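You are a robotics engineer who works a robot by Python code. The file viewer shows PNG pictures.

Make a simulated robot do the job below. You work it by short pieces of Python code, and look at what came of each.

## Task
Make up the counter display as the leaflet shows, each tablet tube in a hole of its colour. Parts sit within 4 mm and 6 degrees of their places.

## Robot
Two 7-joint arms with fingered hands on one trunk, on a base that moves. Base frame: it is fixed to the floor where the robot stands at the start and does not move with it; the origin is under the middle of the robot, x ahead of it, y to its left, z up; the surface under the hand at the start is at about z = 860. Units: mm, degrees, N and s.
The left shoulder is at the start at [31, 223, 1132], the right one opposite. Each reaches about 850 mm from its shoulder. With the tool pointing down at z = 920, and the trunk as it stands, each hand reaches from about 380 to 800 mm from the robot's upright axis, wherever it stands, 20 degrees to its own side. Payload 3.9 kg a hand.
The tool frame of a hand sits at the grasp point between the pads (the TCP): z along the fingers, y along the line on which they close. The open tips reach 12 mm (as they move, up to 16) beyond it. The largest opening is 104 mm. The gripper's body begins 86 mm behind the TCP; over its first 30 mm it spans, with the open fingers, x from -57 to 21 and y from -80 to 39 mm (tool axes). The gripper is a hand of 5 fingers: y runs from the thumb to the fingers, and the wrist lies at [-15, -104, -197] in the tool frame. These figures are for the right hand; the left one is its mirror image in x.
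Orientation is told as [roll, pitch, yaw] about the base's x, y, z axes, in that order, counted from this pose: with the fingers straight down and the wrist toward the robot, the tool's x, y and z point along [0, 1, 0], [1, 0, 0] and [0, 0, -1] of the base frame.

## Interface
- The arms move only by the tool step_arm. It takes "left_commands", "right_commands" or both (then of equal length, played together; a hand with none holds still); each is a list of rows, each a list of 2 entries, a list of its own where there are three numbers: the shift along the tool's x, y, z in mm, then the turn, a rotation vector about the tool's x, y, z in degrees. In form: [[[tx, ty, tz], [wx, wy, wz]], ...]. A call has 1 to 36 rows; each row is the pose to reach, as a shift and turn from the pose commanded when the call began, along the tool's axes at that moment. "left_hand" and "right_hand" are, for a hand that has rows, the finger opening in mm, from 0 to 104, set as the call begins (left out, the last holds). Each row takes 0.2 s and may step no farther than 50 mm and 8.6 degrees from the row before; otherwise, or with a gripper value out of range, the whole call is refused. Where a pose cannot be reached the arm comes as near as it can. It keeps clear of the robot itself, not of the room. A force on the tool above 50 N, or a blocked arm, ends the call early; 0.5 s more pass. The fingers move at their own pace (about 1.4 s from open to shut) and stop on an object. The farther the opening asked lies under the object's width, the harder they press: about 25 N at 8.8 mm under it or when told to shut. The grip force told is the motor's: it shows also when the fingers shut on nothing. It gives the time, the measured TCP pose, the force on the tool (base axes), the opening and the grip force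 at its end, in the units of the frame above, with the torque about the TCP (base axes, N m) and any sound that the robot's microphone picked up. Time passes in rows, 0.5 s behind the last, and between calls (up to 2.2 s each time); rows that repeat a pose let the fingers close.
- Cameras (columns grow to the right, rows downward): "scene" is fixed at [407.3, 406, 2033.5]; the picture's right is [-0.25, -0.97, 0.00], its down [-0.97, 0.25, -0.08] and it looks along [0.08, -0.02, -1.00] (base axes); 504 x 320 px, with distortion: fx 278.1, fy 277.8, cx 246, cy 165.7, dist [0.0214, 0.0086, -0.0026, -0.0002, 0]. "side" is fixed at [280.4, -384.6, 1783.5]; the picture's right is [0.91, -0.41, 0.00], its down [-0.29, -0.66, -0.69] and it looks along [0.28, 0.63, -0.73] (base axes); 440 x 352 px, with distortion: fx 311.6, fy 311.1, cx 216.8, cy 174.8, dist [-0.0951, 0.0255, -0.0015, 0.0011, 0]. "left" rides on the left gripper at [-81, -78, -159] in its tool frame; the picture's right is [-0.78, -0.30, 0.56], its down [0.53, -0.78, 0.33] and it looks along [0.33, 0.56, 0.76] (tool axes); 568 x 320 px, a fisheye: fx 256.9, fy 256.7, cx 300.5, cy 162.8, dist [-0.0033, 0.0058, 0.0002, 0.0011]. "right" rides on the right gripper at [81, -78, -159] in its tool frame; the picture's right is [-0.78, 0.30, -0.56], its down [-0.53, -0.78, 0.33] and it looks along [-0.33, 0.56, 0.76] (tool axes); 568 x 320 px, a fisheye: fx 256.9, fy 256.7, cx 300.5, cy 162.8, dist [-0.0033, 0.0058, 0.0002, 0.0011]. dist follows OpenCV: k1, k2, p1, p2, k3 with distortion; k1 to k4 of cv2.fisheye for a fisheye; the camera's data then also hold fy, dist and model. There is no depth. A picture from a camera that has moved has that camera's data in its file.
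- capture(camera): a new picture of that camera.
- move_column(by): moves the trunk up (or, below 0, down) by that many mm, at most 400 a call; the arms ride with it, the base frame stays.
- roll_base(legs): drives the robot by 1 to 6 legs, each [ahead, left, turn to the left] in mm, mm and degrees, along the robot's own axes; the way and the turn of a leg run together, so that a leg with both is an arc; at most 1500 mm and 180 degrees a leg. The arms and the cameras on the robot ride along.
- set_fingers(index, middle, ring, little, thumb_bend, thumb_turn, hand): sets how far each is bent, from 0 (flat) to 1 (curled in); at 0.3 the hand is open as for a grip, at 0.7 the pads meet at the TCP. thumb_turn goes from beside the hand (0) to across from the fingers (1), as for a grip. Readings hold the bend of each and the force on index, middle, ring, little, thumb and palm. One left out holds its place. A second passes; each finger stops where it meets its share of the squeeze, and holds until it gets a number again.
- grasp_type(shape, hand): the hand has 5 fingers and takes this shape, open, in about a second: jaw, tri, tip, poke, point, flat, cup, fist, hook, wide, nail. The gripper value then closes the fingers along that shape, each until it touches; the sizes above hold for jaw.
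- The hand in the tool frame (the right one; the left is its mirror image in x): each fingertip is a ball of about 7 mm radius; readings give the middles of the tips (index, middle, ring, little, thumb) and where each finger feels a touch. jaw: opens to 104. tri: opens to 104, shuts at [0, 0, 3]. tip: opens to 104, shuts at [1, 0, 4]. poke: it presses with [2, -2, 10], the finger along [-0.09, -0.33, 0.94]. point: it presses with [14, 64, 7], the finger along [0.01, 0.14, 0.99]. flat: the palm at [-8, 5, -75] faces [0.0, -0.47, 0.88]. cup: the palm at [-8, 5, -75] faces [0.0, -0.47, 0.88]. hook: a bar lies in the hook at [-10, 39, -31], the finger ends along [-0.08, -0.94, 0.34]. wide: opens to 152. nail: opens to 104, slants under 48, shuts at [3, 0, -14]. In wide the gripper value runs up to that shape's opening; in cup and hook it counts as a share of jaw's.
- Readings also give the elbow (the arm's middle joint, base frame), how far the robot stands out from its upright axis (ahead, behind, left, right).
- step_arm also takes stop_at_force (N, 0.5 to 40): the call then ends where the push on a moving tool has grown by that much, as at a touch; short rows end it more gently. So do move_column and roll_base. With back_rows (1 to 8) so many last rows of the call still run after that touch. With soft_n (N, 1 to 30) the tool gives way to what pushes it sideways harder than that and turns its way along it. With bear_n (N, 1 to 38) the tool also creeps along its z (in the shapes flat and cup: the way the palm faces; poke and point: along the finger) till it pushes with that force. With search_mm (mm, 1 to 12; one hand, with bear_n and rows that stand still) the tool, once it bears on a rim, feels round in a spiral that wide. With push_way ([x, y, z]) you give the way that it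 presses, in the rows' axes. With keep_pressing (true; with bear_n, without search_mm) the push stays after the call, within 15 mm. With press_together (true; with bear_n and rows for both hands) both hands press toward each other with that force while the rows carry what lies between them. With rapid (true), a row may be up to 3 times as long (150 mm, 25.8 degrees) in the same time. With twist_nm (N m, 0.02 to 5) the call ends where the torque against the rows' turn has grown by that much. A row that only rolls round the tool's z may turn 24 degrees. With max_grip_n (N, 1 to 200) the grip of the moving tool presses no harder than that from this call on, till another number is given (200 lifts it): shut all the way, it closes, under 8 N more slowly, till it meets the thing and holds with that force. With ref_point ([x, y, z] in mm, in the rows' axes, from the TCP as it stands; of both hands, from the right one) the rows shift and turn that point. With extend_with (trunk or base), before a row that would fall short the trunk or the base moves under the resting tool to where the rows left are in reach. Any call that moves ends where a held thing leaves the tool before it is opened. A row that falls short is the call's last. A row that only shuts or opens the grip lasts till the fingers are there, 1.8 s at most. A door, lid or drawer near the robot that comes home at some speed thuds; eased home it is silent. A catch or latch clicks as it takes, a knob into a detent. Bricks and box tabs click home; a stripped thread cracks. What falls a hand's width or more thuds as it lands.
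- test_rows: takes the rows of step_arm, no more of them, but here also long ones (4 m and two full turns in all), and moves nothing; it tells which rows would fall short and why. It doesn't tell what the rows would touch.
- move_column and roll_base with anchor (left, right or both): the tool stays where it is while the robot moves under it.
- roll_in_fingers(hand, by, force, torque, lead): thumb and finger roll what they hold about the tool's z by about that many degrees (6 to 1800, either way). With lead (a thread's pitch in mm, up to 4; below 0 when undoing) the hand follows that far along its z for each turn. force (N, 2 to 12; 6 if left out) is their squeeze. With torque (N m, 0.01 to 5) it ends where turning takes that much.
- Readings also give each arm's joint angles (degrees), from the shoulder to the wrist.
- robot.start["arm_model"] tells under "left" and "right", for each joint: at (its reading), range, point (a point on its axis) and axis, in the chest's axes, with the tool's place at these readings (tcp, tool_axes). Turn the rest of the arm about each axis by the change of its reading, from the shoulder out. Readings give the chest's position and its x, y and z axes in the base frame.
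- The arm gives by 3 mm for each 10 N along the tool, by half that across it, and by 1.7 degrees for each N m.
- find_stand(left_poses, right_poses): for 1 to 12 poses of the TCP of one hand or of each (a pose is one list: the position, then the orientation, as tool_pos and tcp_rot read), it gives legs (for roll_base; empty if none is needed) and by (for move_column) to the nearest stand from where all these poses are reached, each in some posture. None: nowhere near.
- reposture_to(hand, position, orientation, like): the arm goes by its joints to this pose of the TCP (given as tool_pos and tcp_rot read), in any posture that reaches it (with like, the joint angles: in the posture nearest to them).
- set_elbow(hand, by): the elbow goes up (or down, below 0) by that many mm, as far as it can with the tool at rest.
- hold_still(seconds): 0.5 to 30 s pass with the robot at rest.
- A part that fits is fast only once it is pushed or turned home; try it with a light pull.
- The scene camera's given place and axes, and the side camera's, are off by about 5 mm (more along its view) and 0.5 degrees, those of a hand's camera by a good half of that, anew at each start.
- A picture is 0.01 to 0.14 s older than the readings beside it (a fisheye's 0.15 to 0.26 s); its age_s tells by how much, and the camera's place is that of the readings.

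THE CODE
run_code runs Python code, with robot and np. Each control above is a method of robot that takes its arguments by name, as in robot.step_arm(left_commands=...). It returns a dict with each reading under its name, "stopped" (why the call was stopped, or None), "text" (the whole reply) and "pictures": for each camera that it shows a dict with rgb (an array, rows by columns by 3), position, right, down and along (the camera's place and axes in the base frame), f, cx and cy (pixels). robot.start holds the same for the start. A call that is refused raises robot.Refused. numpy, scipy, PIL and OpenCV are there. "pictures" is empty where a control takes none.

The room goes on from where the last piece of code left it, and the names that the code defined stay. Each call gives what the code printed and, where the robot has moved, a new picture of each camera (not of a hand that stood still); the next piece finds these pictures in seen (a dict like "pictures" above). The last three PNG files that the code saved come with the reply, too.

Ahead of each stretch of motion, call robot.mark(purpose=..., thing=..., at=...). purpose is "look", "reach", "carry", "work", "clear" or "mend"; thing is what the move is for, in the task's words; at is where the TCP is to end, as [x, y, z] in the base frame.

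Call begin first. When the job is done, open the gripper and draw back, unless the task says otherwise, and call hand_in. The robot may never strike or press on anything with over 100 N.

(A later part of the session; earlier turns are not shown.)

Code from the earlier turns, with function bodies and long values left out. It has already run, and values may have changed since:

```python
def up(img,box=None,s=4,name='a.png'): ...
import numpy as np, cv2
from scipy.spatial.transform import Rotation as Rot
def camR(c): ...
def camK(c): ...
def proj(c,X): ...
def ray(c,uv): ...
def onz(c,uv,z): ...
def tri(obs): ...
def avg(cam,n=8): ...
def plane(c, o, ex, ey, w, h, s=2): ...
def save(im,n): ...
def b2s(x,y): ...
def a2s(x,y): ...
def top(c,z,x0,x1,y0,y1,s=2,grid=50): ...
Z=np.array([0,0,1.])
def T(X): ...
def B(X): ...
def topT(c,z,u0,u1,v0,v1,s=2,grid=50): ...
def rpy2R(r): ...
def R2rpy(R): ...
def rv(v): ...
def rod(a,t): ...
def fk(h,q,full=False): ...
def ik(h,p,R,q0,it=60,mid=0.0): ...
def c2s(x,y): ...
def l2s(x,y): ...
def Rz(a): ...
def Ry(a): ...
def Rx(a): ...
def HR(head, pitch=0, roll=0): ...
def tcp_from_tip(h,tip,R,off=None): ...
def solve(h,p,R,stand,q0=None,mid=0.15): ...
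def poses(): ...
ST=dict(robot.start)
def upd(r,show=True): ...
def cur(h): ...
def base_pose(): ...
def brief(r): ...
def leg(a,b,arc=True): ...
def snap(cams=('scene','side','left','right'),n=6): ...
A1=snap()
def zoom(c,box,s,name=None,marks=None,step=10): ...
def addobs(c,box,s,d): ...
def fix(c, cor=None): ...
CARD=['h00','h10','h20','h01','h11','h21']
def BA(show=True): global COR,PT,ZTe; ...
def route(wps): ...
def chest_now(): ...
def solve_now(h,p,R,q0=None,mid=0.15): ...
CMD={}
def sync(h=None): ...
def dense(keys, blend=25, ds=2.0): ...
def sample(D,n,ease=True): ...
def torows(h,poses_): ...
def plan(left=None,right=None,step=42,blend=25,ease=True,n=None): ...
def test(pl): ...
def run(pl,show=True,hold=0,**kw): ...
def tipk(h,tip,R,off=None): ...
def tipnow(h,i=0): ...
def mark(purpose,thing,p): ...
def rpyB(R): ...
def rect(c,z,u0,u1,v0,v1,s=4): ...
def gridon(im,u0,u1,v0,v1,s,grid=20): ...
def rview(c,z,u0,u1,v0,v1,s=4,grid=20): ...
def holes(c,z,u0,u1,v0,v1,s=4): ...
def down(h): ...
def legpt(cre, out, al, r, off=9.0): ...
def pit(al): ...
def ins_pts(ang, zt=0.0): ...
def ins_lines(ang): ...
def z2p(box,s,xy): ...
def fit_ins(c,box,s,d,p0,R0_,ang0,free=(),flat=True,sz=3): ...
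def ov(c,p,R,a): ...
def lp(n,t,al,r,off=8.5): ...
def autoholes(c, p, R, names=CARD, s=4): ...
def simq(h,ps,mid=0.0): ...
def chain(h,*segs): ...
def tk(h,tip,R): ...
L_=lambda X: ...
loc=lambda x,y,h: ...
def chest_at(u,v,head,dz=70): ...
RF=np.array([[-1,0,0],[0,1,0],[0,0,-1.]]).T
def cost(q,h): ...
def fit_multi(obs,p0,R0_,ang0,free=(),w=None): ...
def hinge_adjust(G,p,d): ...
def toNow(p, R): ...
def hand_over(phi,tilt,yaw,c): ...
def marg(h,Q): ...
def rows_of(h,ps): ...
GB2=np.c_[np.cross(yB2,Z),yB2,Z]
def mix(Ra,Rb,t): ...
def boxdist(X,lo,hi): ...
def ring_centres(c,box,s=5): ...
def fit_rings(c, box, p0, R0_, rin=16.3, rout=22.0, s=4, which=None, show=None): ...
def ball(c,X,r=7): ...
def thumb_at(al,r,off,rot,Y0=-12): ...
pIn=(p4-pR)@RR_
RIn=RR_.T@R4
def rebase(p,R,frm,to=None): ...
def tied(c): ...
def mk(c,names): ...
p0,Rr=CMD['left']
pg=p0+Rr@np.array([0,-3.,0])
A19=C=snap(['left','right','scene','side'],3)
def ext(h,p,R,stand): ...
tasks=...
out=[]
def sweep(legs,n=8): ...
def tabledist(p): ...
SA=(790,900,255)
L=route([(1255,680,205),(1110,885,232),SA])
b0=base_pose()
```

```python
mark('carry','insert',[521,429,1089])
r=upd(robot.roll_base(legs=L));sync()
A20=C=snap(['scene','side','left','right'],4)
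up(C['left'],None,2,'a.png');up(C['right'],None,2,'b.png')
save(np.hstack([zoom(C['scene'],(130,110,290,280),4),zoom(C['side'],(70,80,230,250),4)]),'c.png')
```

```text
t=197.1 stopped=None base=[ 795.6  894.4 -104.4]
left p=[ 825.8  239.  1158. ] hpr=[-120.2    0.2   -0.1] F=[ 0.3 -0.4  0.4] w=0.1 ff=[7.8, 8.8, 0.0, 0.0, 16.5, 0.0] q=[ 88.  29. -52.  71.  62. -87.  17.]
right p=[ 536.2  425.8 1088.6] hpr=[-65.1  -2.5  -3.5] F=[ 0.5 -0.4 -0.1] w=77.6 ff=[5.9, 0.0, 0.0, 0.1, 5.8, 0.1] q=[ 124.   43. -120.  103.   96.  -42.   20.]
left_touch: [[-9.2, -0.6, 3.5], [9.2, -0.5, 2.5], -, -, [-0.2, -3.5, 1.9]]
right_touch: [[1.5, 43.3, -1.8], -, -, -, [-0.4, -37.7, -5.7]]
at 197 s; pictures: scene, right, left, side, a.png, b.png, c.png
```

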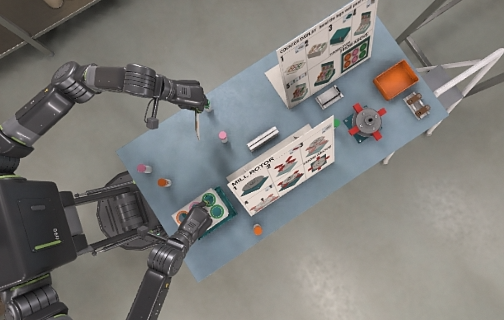

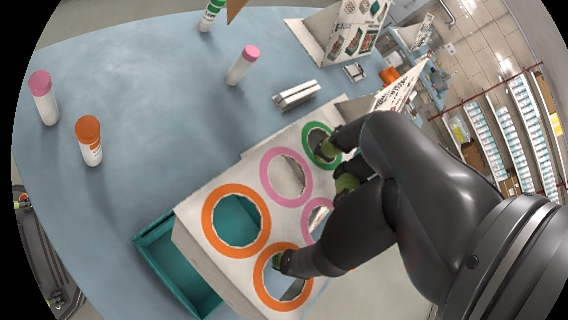

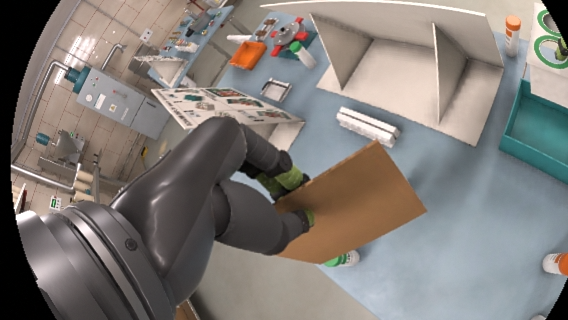

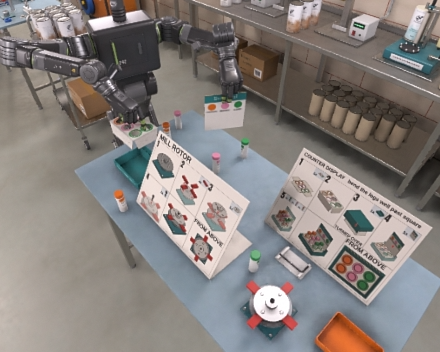

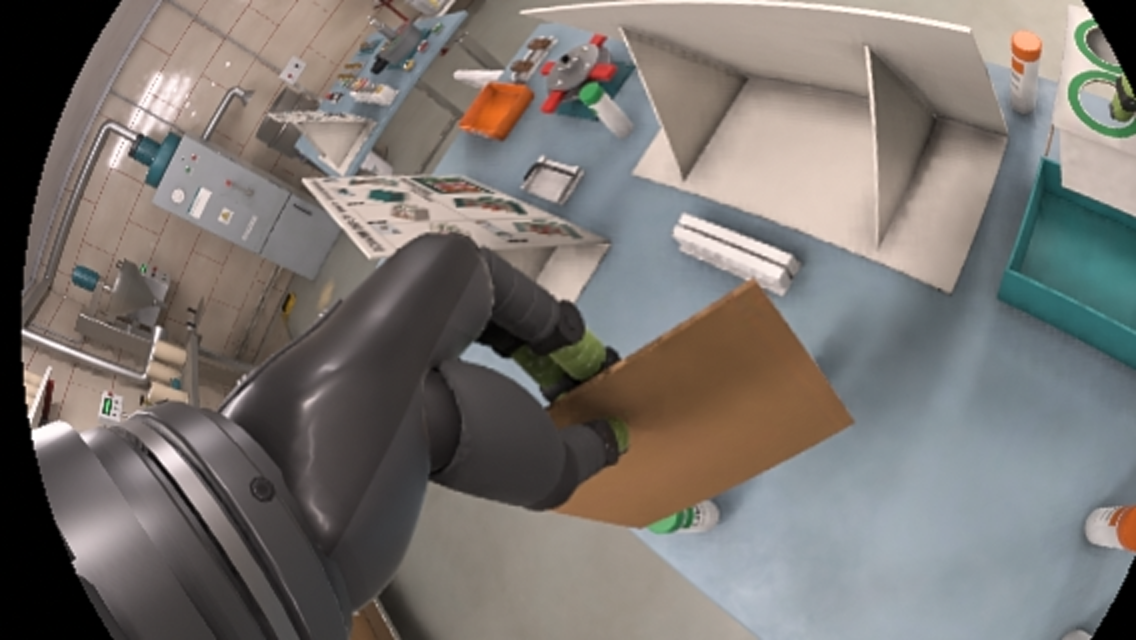

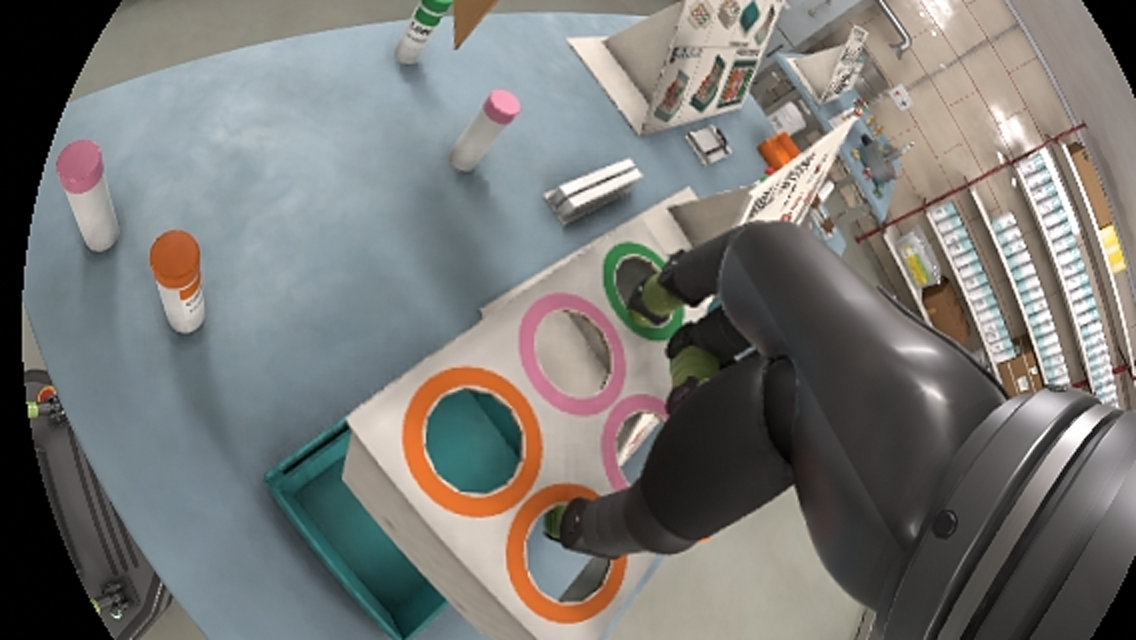

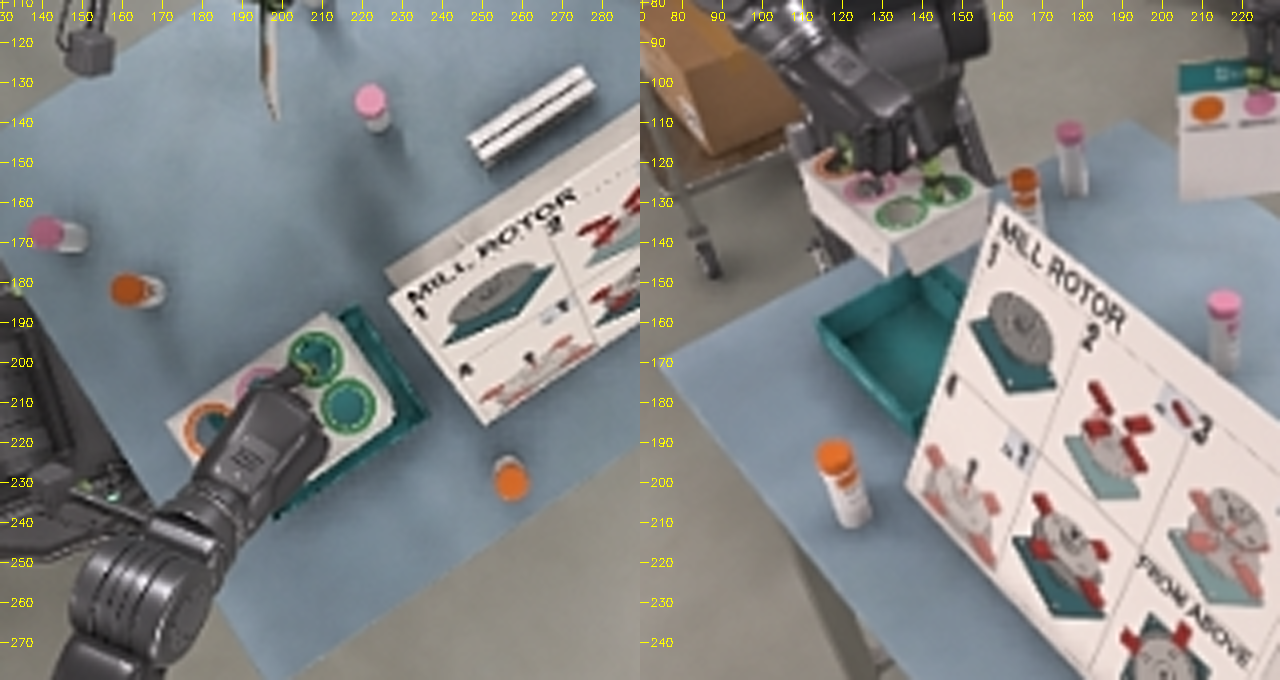

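```python
def mk(c,names): return [proj(fix(c),PT[n][None]) for n in names]
TN=[n for n in PT if n[0]=='t']
zoom(C['right'],(120,185,280,320),7,'a.png',mk(C['right'],TN))
zoom(C['left'],(480,0,568,200),5,'b.png',mk(C['left'],TN+['orange2']))
zoom(C['right'],(10,0,280,190),4,'c.png',mk(C['right'],['pink1','orange1','pink2','mbase']))
pR,RR_=cur('right')
p4,R4=fit_rings(tied(C['right']),(160,100,390,320),pR+RR_@pIn,RR_@RIn,which=['h01','h11','h21','h00'])
print((p4-pR)@RR_,Rot.from_matrix(RR_.T@R4@GB2).as_rotvec(degrees=True),Rot.from_matrix(R4@RF.T).as_rotvec(degrees=True))
```

```text
rings p [ 537.6  422.1 1094.5] rout 23.48 median px 0.25555955309168243
[-0.64  4.23 -5.68] [ 2.56  2.61 -1.5 ] [-0.29  0.89  1.47]
at 197 s; pictures: a.png, b.png, c.png
```

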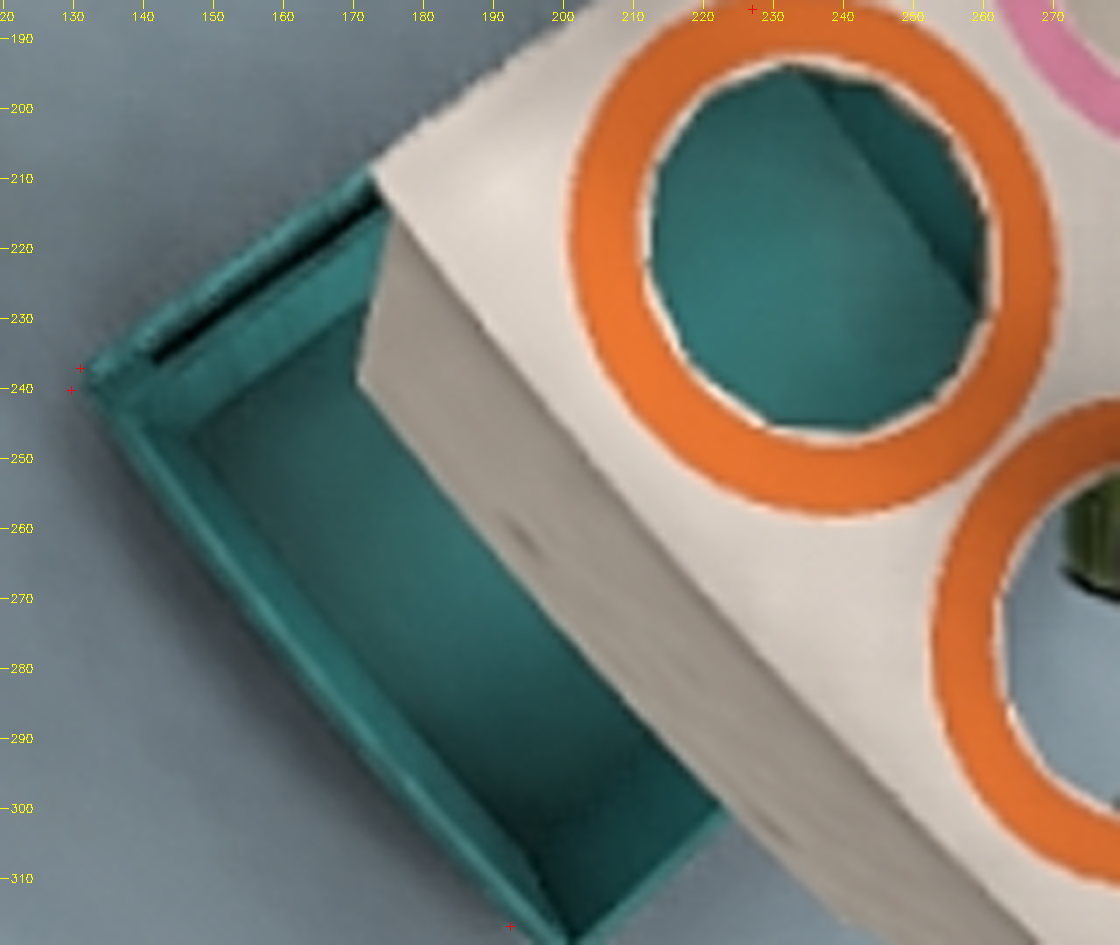

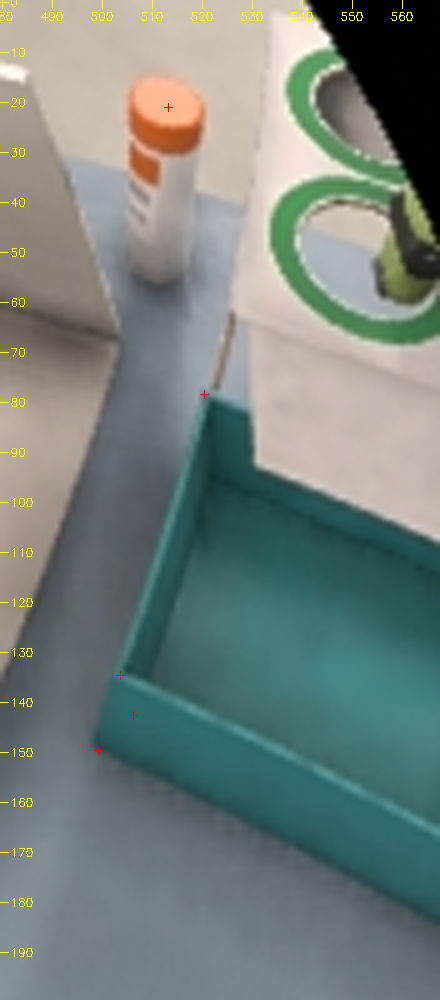

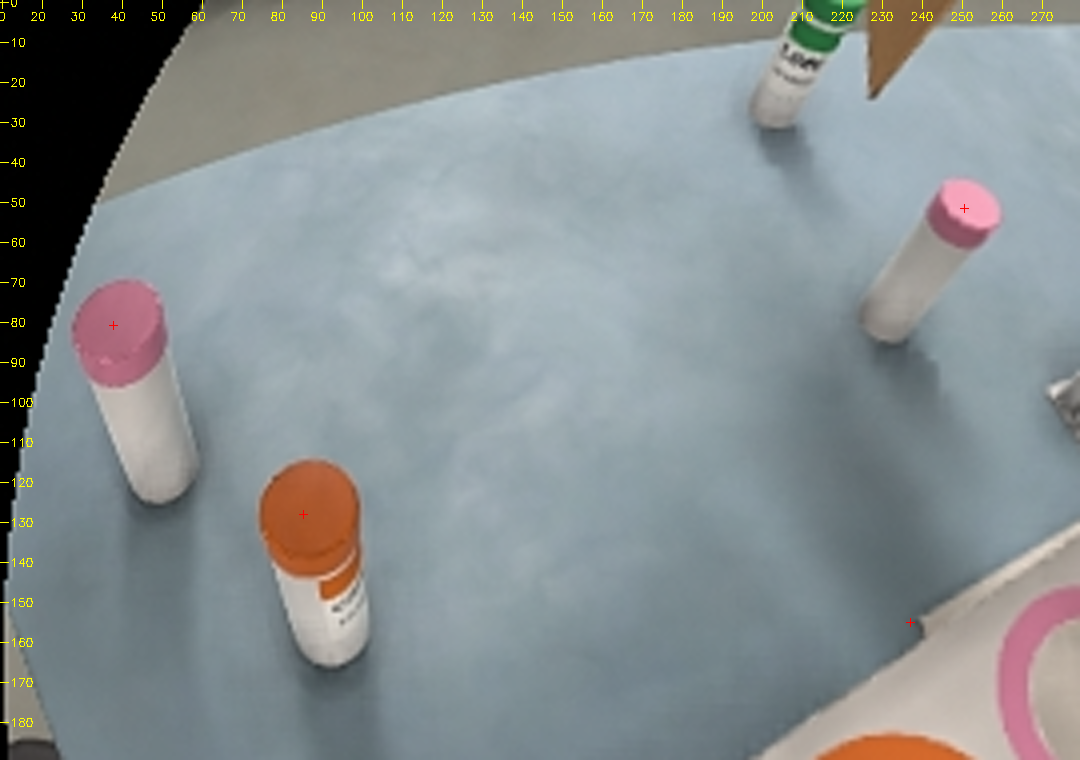

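```python
addobs(C['right'],(10,0),4,dict(pink1=(118,322),orange1=(310,509),pink2=(968,207),mbase=(917,619)))
addobs(C['right'],(120,185),7,dict(tBL=(84,372)))
addobs(C['left'],(480,0),5,dict(orange2=(168,101),tFR=(207,393),tBR=(120,674),tBRb=(94,745)))
BA()
print({k:v.round(1).tolist() for k,v in PT.items() if k[0] in 'thgpo' and k not in CARD})
cf=fix(C['right']);bx=(120,185)
for nm,xy,z in [('slot end',(150,361),900),('slot far',(378,201),900),('floor BL',(188,438),864.5),('floor back',(366,297),864.5),('floor FL',(528,848),864.5),('rim inner BL',(140,422),900),('rim inner FL',(572,935),900),('rim front',(722,808),900),('wall top',(370,172),919),('inner wall top',(383,215),900),('inner wall top',(160,378),900)]:
    print(nm,onz(cf,z2p(bx,7,xy),z)[0].round(1))
save(rview(C['right'],900,440,610,400,540,7,10),'a.png')
save(rview(A1['left'],900,440,610,320,540,5,10),'b.png')
save(rview(A1['right'],900,440,610,320,540,5,10),'c.png')
```

```text
{'scene': [-2.19, -1.54, 0.99, -0.09, -0.01, -0.28], 'side': [1.49, -7.75, 4.54, 0.03, 0.17, -0.19], 'left': [2.18, 0.2, -2.72, 0.04, -0.06, 0.06], 'right': [-1.53, 2.62, 2.0, -0.19, 0.25, 0.01]} table z 862.8
rms px [('right', 0.41), ('left', 0.25), ('scene', 0.25), ('scene', 0.25), ('side', 0.29), ('left', 0.65), ('right', 0.45), ('left', 0.17), ('left', 0.22), ('right', 0.35), ('left', 0.15), ('right', 0.26), ('left', 0.24)]
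{'green1': [900.0, 194.4, 952.0], 'green2': [542.9, -187.1, 953.6], 'hdrL': [657.0, 152.0, 1034.3], 'hdrLb': [662.2, 152.0, 868.5], 'hdrR': [655.7, -0.9, 1034.1], 'orange1': [727.2, 508.1, 952.5], 'orange2': [368.0, 300.4, 952.4], 'pink1': [817.5, 544.6, 953.1], 'pink2': [751.8, 211.2, 952.0], 'tBL': [596.9, 522.2, 919.2], 'tBLb': [597.3, 521.9, 862.8], 'tBR': [595.4, 336.5, 920.6], 'tBRb': [597.0, 335.6, 862.8], 'tFL': [461.7, 521.7, 899.8], 'tFLb': [459.6, 522.3, 862.8], 'tFR': [459.6, 335.6, 898.2], 'tiBR': [578.6, 344.5, 863.1]}
slot end [592.1 509.3 900. ]
slot far [591.4 455.2 900. ]
floor BL [576.7 508.8 864.5]
floor back [577.9 460.5 864.5]
floor FL [470.4 508.2 864.5]
rim inner BL [584.5 517.5 900. ]
rim inner FL [462.9 517.  900. ]
rim front [460.4 477.3 900. ]
wall top [595.8 458.2 919. ]
inner wall top [588.7 456.  900. ]
inner wall top [588.6 509.6 900. ]
at 197 s; pictures: a.png, b.png, c.png
```

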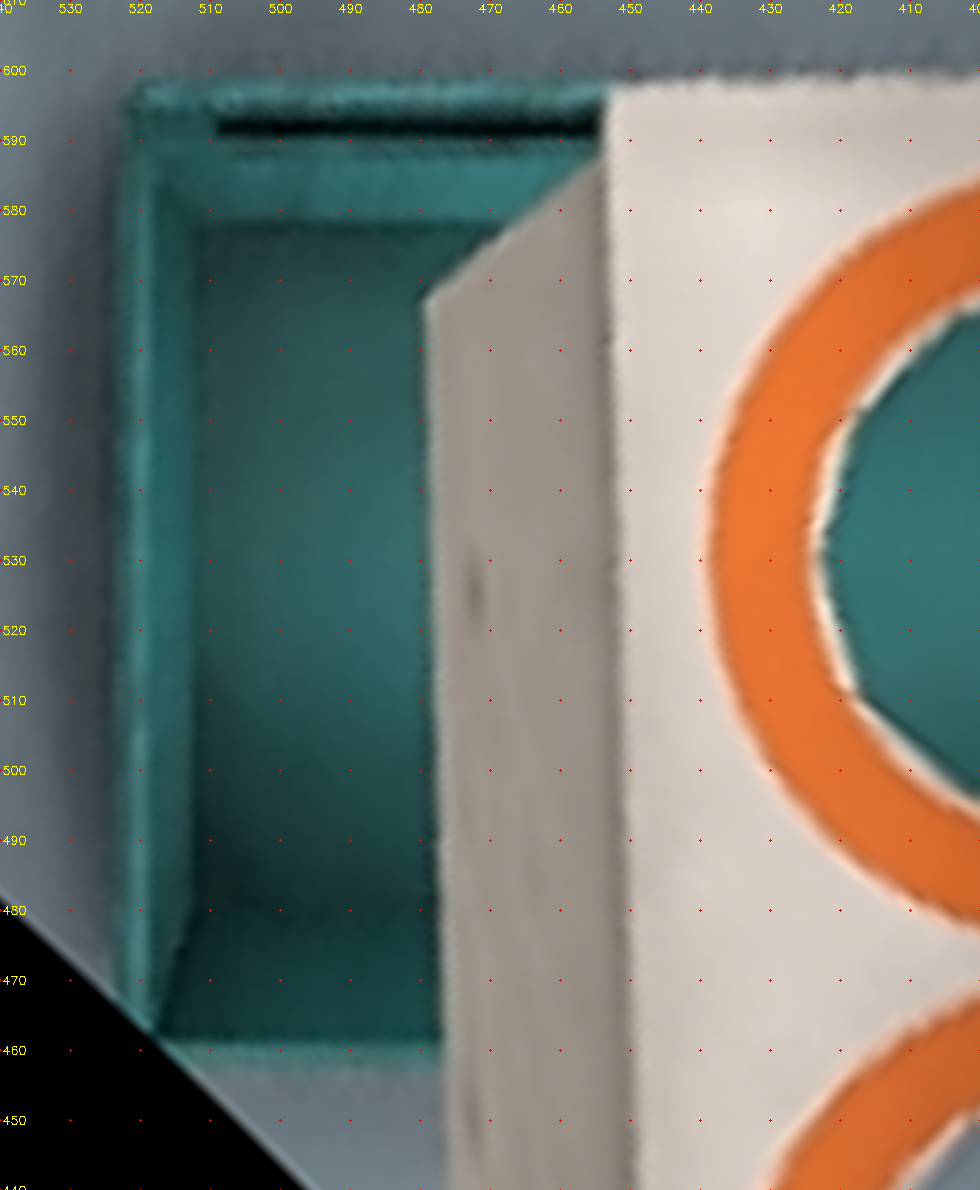

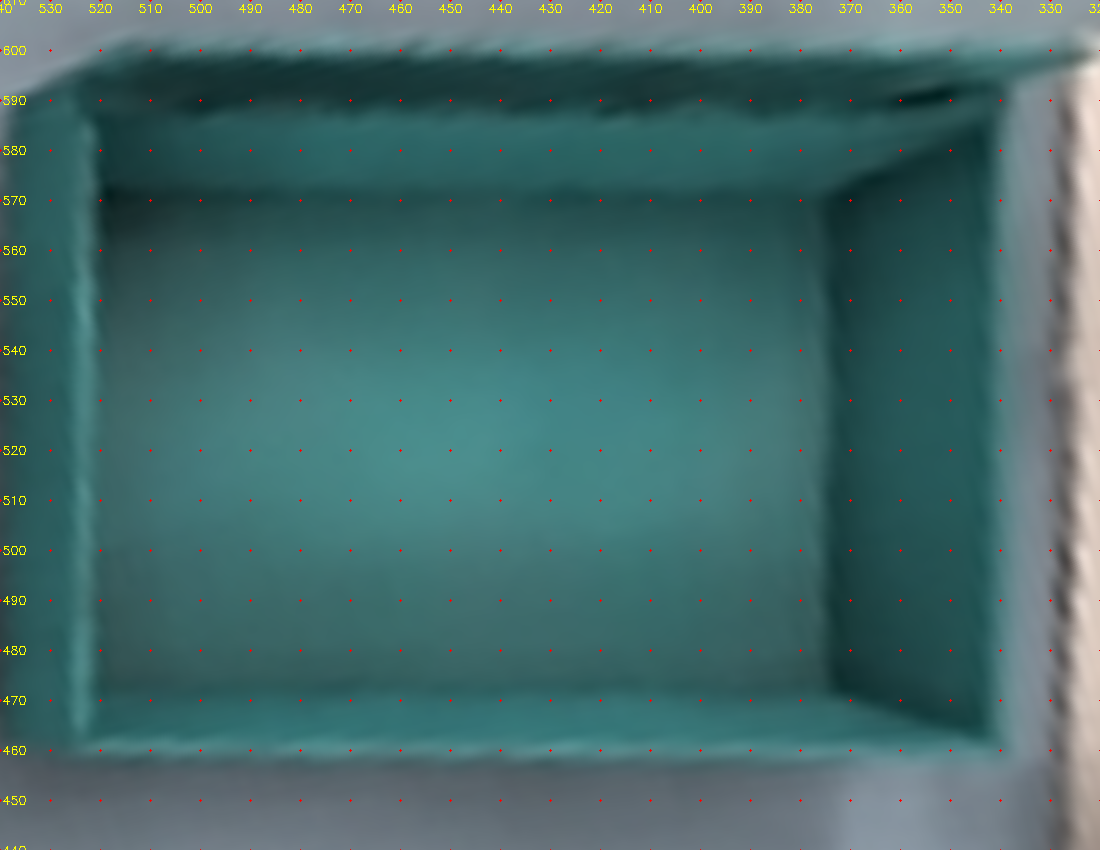

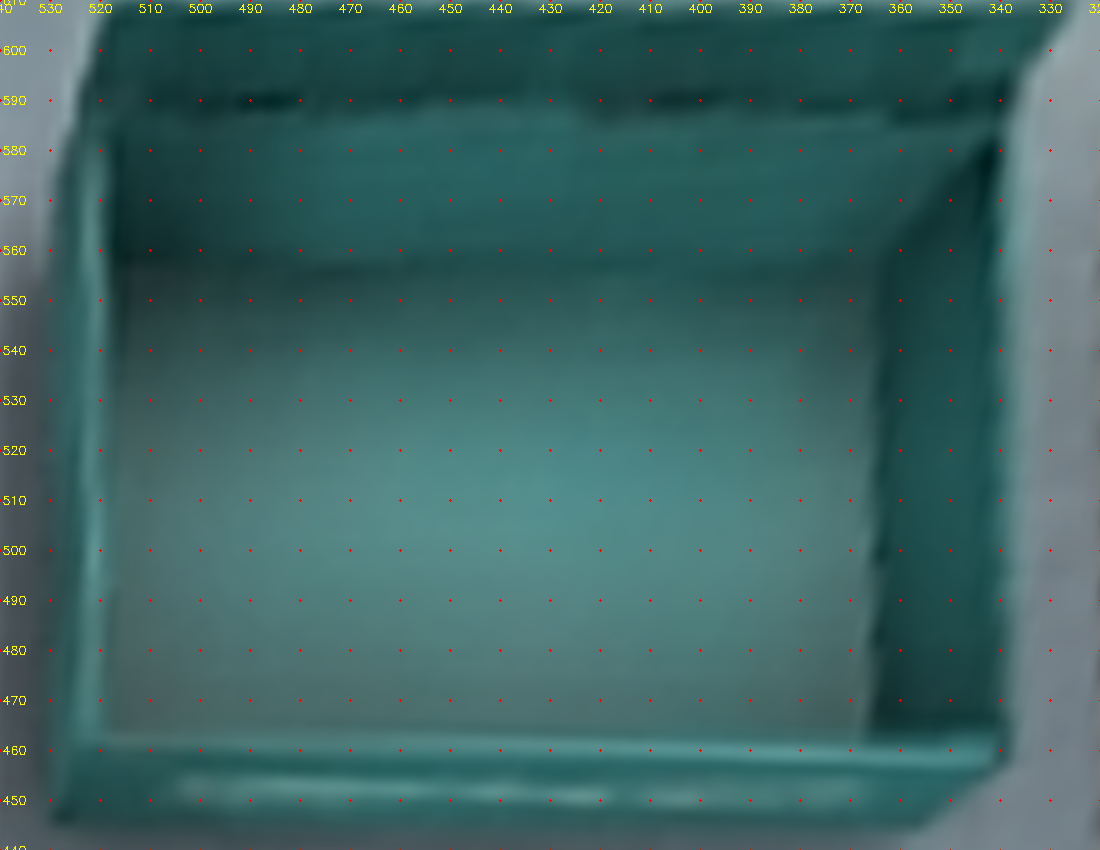

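```python
pR,RR_=cur('right')
cc=C['right']
p4,R4=fit_rings(cc,(160,100,390,320),p4,R4,which=['h01','h11','h21','h00'])
# commanded-frame shift so that the insert (as seen in this picture) lands on the target
def move_held(h,p_now,R_now,p_to,R_to):
    p0,Rr=CMD[h];dR=R_to@R_now.T
    return p_to+dR@(p0-p_now),dR@Rr
RF2=Rz(-.2)@RF
k1=move_held('right',p4,R4,np.array([525.,428,1010]),RF2);k2=move_held('right',p4,R4,np.array([525.,428,958]),RF2)
pl=plan(right=[k1,k2],step=24,blend=20);test(pl)
mark('carry','insert',k2[0]-Z*50)
r=run(pl,hold=1)
A21=C=snap(['right','left'],4)
pR,RR_=cur('right')
pIn=np.array([-.64,4.23,-5.68]);
p4,R4=fit_rings(C['right'],(160,100,390,320),pR+RR_@pIn,RF2,which=['h01','h11','h21','h00']);print(Rot.from_matrix(R4@RF.T).as_rotvec(degrees=True))
def seg(a,b,n=8): return np.linspace(a,b,n)
def loop(P_): return np.concatenate([seg(P_[i],P_[(i+1)%len(P_)]) for i in range(len(P_))])
def tray_lines(d=np.zeros(3)):
    return [loop(np.array(x,float)+d) for x in ([[461.5,518,900],[587.5,518,900],[587.5,340,900],[461.5,340,900]],[[590.5,509.3,900],[593.5,509.3,900],[593.5,349,900],[590.5,349,900]],[[596.5,522,919.5],[596,336.5,919.5]],[[459,522,900],[597,522,900]])]
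angN=dict(L1=84,L2=88,S1=86,S2=89)
zoom(C['right'],(110,90,380,320),4,'a.png',[proj(fix(C['right']),l) for l in tray_lines()]+ov(C['right'],p4,R4,angN),step=20)
zoom(C['left'],(470,40,568,200),6,'b.png',[proj(fix(C['left']),l) for l in tray_lines()]+ov(C['left'],p4,R4,angN),step=20)
```

```text
rings p [ 537.7  422.5 1097. ] rout 23.48 median px 0.2548349677612691
9 rows: every row is in reach
right fingertips at the last pose, as now bent (base frame): [[386.0, 544.0, 949.0], [346.0, 578.0, 1009.0], [333.0, 569.0, 1016.0], [323.0, 562.0, 1023.0], [326.0, 610.0, 946.0]]
t=199.3 stopped=None base=[ 795.6  894.4 -104.4]
left p=[ 825.5  238.7 1157.8] hpr=[-120.2    0.2   -0.1] F=[ 0.1 -0.3 -0.7] w=0.3 ff=[8.7, 8.8, 0.0, 0.0, 17.4, 0.1] q=[ 88.  29. -52.  71.  62. -87.  17.]
right p=[523.4 432.1 950.1] hpr=[-67.   -2.6  -2.4] F=[-0.1  0.9 -0.9] w=76.1 ff=[5.9, 0.0, 0.0, 0.1, 5.9, 0.1] q=[ 107.   45. -123.  105.   71.  -31.   35.]
left_touch: [[-9.7, -0.6, 3.7], [10.1, -0.1, 2.3], -, -, [-0.3, -3.5, 1.2]]
right_touch: [[1.9, 42.7, -2.1], -, -, -, [0.6, -38.4, -5.0]]
right joints allow a turn about the tool's z of: [150.0, 0.0]
rings p [524.9 428.2 954. ] rout 23.44 median px 0.30315967401385946
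[ 0.56 -0.76 -1.16]
at 199 s; pictures: scene, right, side, a.png, b.png
```

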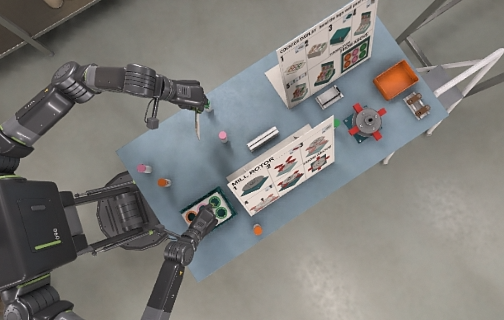

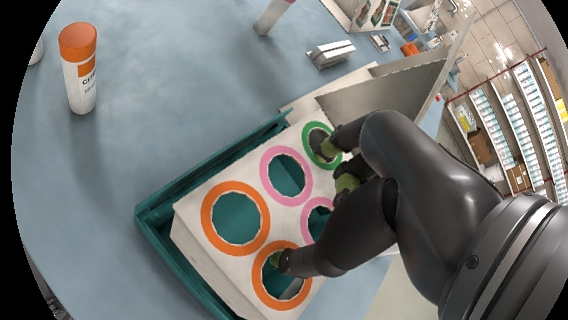

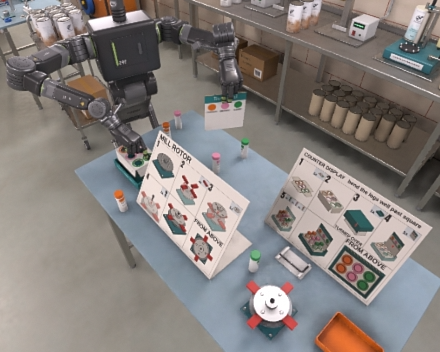

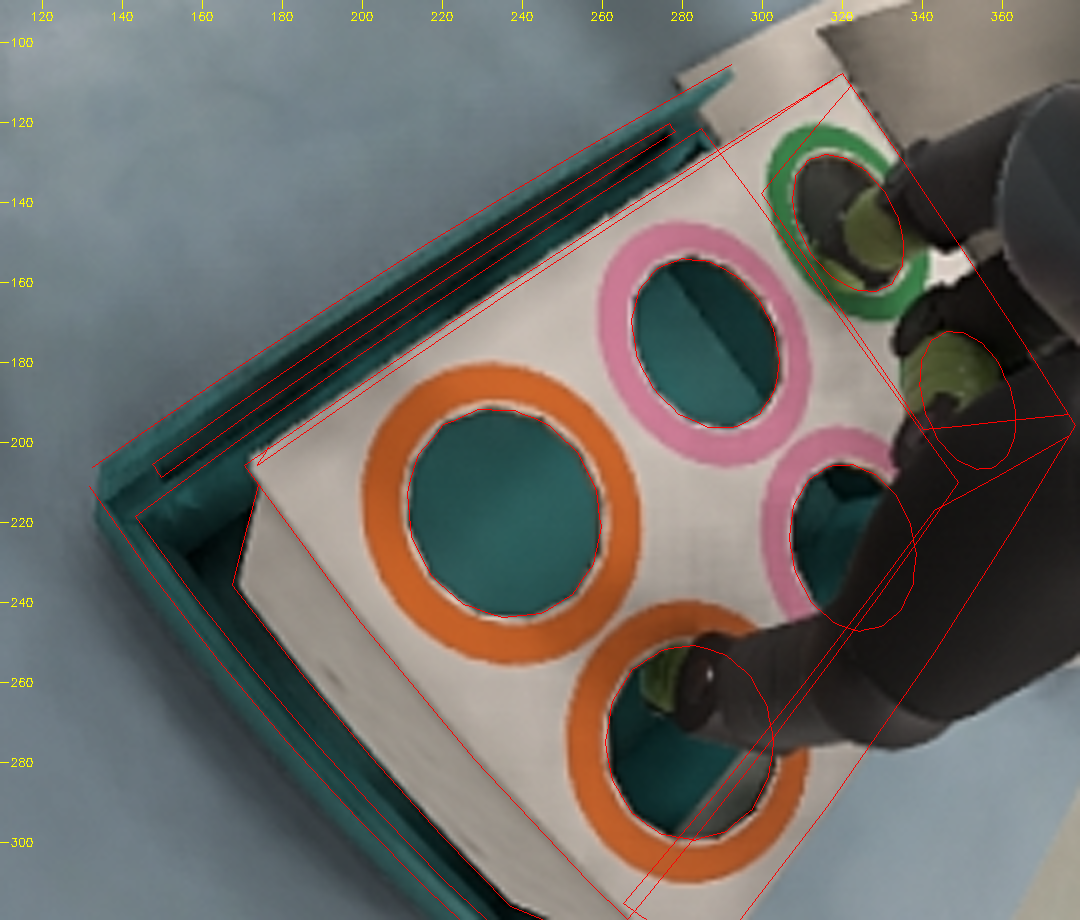

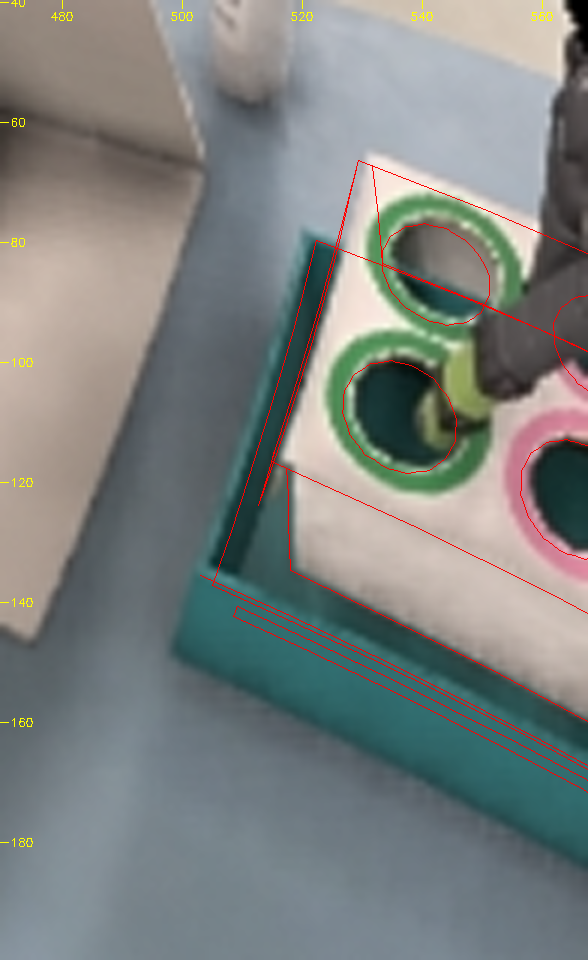

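```python
ks_=[move_held('right',p4,R4,np.array([524.3,427.8,z]),RF2) for z in(946,935,924,916,912,909.5,907.5,906)]
pl={'right':ks_};test(pl)
mark('carry','insert',ks_[-1][0])
r=run(pl,stop_at_force=5)
A22=C=snap(['right','left'],4)
pR,RR_=cur('right')
p4,R4=fit_rings(C['right'],(160,100,390,320),pR+RR_@pIn,RF2,which=['h01','h11','h21','h00']);print(Rot.from_matrix(R4@RF.T).as_rotvec(degrees=True),(p4-pR)@RR_)
zoom(C['right'],(110,90,380,320),4,'a.png',[proj(fix(C['right']),l) for l in tray_lines()]+ov(C['right'],p4,R4,angN),step=20)
zoom(C['left'],(470,40,568,200),6,'b.png',[proj(fix(C['left']),l) for l in tray_lines()]+ov(C['left'],p4,R4,angN),step=20)
```

```text
8 rows: every row is in reach
right fingertips at the last pose, as now bent (base frame): [[386.0, 544.0, 901.0], [346.0, 578.0, 961.0], [333.0, 569.0, 969.0], [324.0, 562.0, 975.0], [326.0, 609.0, 897.0]]
t=201.9 stopped=None base=[ 795.6  894.4 -104.4]
left p=[ 825.8  238.8 1157.8] hpr=[-120.2    0.2   -0.1] F=[-0.3  0.2 -0.7] w=0.1 ff=[7.1, 9.5, 0.0, 0.1, 16.6, 0.0] q=[ 88.  29. -52.  71.  62. -87.  17.]
right p=[524.5 431.5 903.5] hpr=[-65.8  -2.8  -3.5] F=[ 0.4 -0.1  1.1] w=78.8 ff=[5.4, 0.0, 0.0, 0.1, 5.5, 0.0] q=[ 101.   44. -123.  102.   61.  -28.   40.]
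left_touch: [[-9.6, -0.7, 4.2], [8.0, -0.7, 2.6], -, -, [0.7, -3.0, 2.4]]
right_touch: [[0.3, 43.4, -3.1], -, -, -, [-0.5, -38.0, -4.4]]
right joints allow a turn about the tool's z of: [160.0, 0.0]
rings p [525.5 426.9 908.4] rout 23.48 median px 0.2633676410326317
[ 0.4  -1.58 -1.02] [-1.27  4.83 -4.56]
at 202 s; pictures: scene, right, side, a.png, b.png
```

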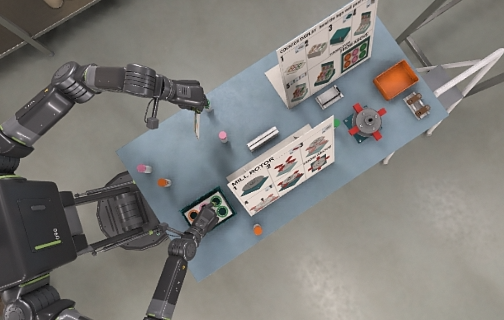

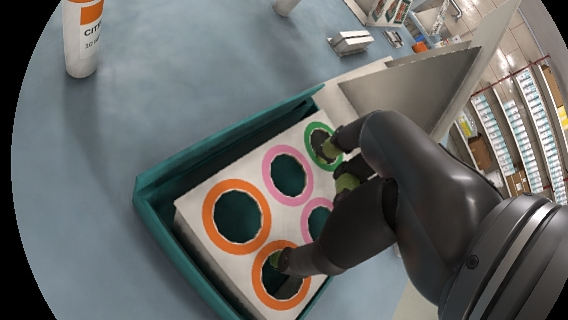

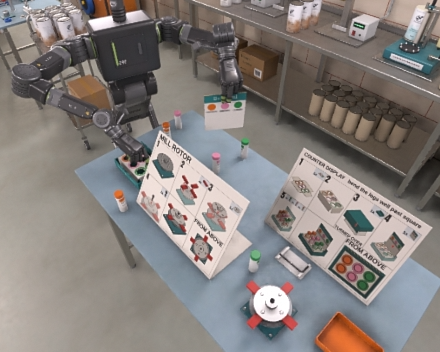

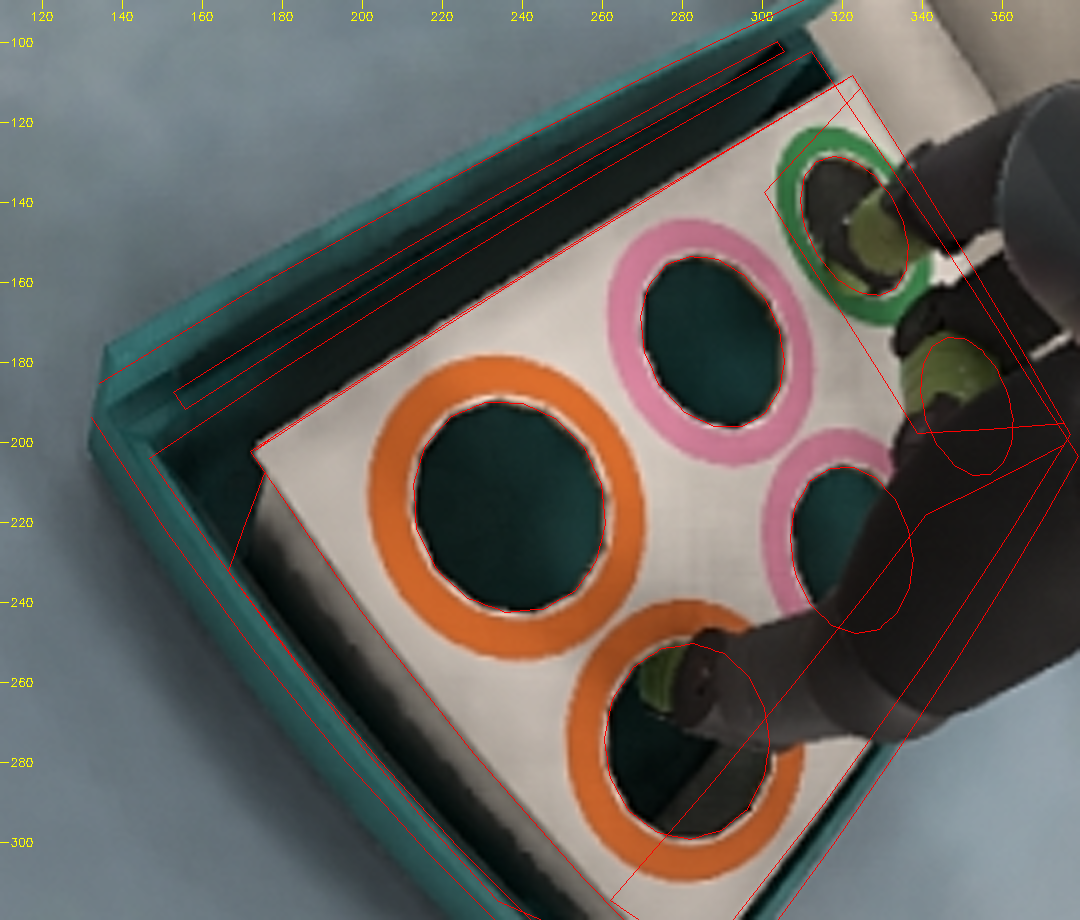

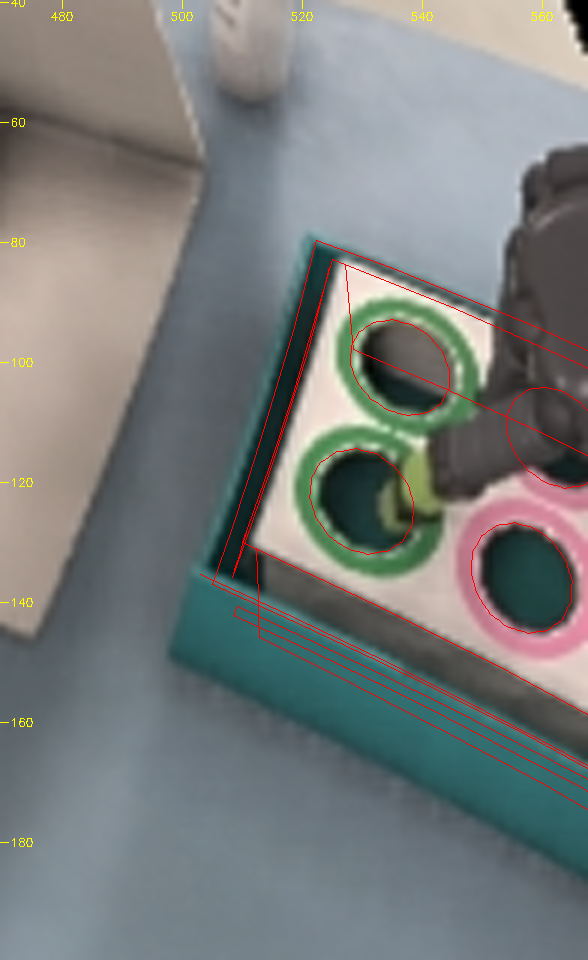

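```python
mark('work','insert: press it home in the tray',CMD['right'][0]-Z*2)
z0=cur('right')[0][2]
r=run({'right':[CMD['right']]*7},bear_n=5,push_way=down('right'))
A22=C=snap(['right','left'],3)
pR,RR_=cur('right')
p4,R4=fit_rings(C['right'],(160,100,390,320),p4,R4,which=['h01','h11','h21','h00']);print(Rot.from_matrix(R4@RF.T).as_rotvec(degrees=True),(p4-pR)@RR_)
zoom(C['right'],(110,70,380,320),4,'a.png',[proj(fix(C['right']),l) for l in tray_lines()]+ov(C['right'],p4,R4,angN),step=20)
```

```text
t=203.5 stopped=None base=[ 795.6  894.4 -104.4]
left p=[ 825.7  238.9 1157.8] hpr=[-120.2    0.2   -0.1] F=[-0.4  0.3 -0.1] w=0.1 ff=[7.0, 10.4, 0.1, 0.1, 17.2, 0.0] q=[ 88.  29. -52.  71.  62. -87.  17.]
right p=[525.3 431.5 897.3] hpr=[-65.8  -2.9  -3.6] F=[-0.2 -0.7  3.3] w=75.4 ff=[6.0, 0.0, 0.0, 0.1, 5.1, 0.0] q=[ 100.   44. -123.  102.   60.  -28.   40.]
left_mean force: [-0.26, -0.18, -0.27]
left_touch: [[-9.5, -0.6, 3.0], [6.6, 0.2, 2.8], -, -, [-0.7, -2.7, 2.6]]
right_mean force: [0.39, -0.57, 2.26]
right_touch: [[1.7, 42.8, -8.0], -, -, -, [0.3, -39.3, -10.2]]
right joints allow a turn about the tool's z of: [160.0, 0.0]
rings p [524.9 426.9 908.3] rout 23.49 median px 0.27995847232274534
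[ 0.48 -0.36 -0.45] [ -2.89   4.54 -10.63]
at 204 s; pictures: scene, right, side, a.png
```

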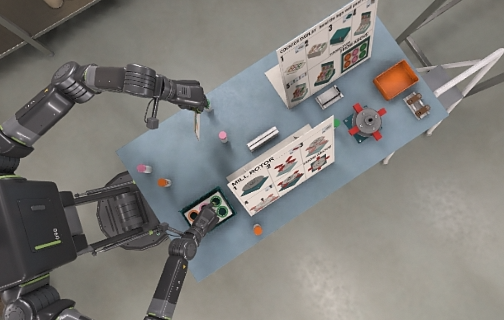

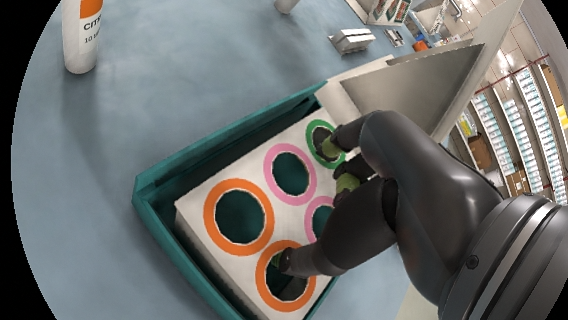

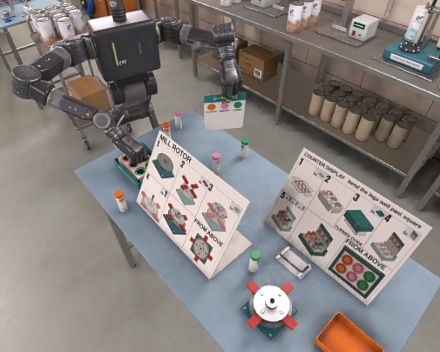

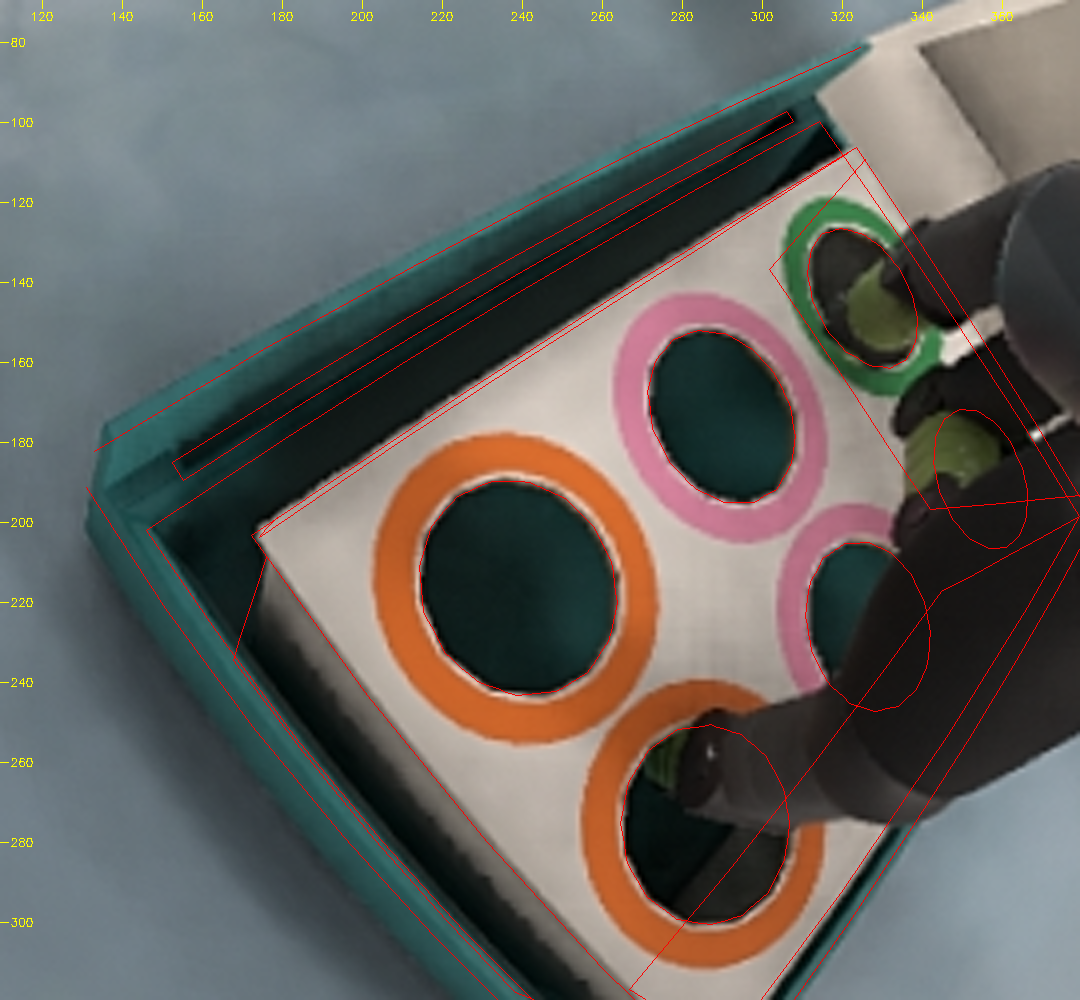

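```python
p0,Rr=CMD['right']
pa=p0+Rr@np.array([0,1.5,0])+Z*1
P_=[(pa,Rr)]*5+[(pa+Z*d,Rr) for d in(4,11,21,34)]
CM=CMD['right'];CMD['right']=P_[-1]
tgt=(np.array([480,470,1010.]),HR(290))
P_+=plan(right=[(pa+Z*60,Rr),tgt],step=22,ease=False)['right'];CMD['right']=CM
test({'right':P_})
mark('clear','insert',tgt[0])
r=run({'right':P_},right_hand=96,hold=1)
A23=C=snap(['right','left','scene','side'],4)
p4,R4=fit_rings(C['right'],(60,130,330,320),p4,R4,show='a.png');print(Rot.from_matrix(R4@RF.T).as_rotvec(degrees=True))
zoom(C['right'],(60,130,330,320),4,'b.png',[proj(fix(C['right']),l) for l in tray_lines()],step=20)
zoom(C['left'],(260,120,440,280),6,'c.png',step=20)
```

```text
14 rows: every row is in reach
right fingertips at the last pose, as now bent (base frame): [[328.0, 564.0, 1005.0], [290.0, 595.0, 1067.0], [277.0, 587.0, 1074.0], [267.0, 580.0, 1080.0], [273.0, 631.0, 1007.0]]
t=207.0 stopped=None base=[ 795.6  894.4 -104.4]
left p=[ 825.5  239.2 1157.8] hpr=[-120.2    0.2   -0.1] F=[0.7 0.3 0. ] w=0.1 ff=[7.7, 9.0, 0.0, 0.1, 16.5, 0.0] q=[ 88.  29. -53.  71.  62. -87.  17.]
right p=[ 478.9  469.9 1007. ] hpr=[-69.8   0.1   0.6] F=[ 0.3 -0.2 -0.3] w=92.6 ff=[0.1, 0.0, 0.0, 0.0, 0.1, 0.1] q=[ 117.   55. -122.  109.   88.  -40.   21.]
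left_touch: [[-10.5, -0.9, 3.1], [7.1, -1.4, 2.0], -, -, [-1.2, -2.7, 3.3]]
right joints allow a turn about the tool's z of: [170.0, -170.0]
rings p [524.6 429.  913.5] rout 20.73 median px 0.6628043842891946
[ 5.53 -1.72 -0.54]
at 207 s; pictures: scene, right, side, a.png, b.png, c.png
```

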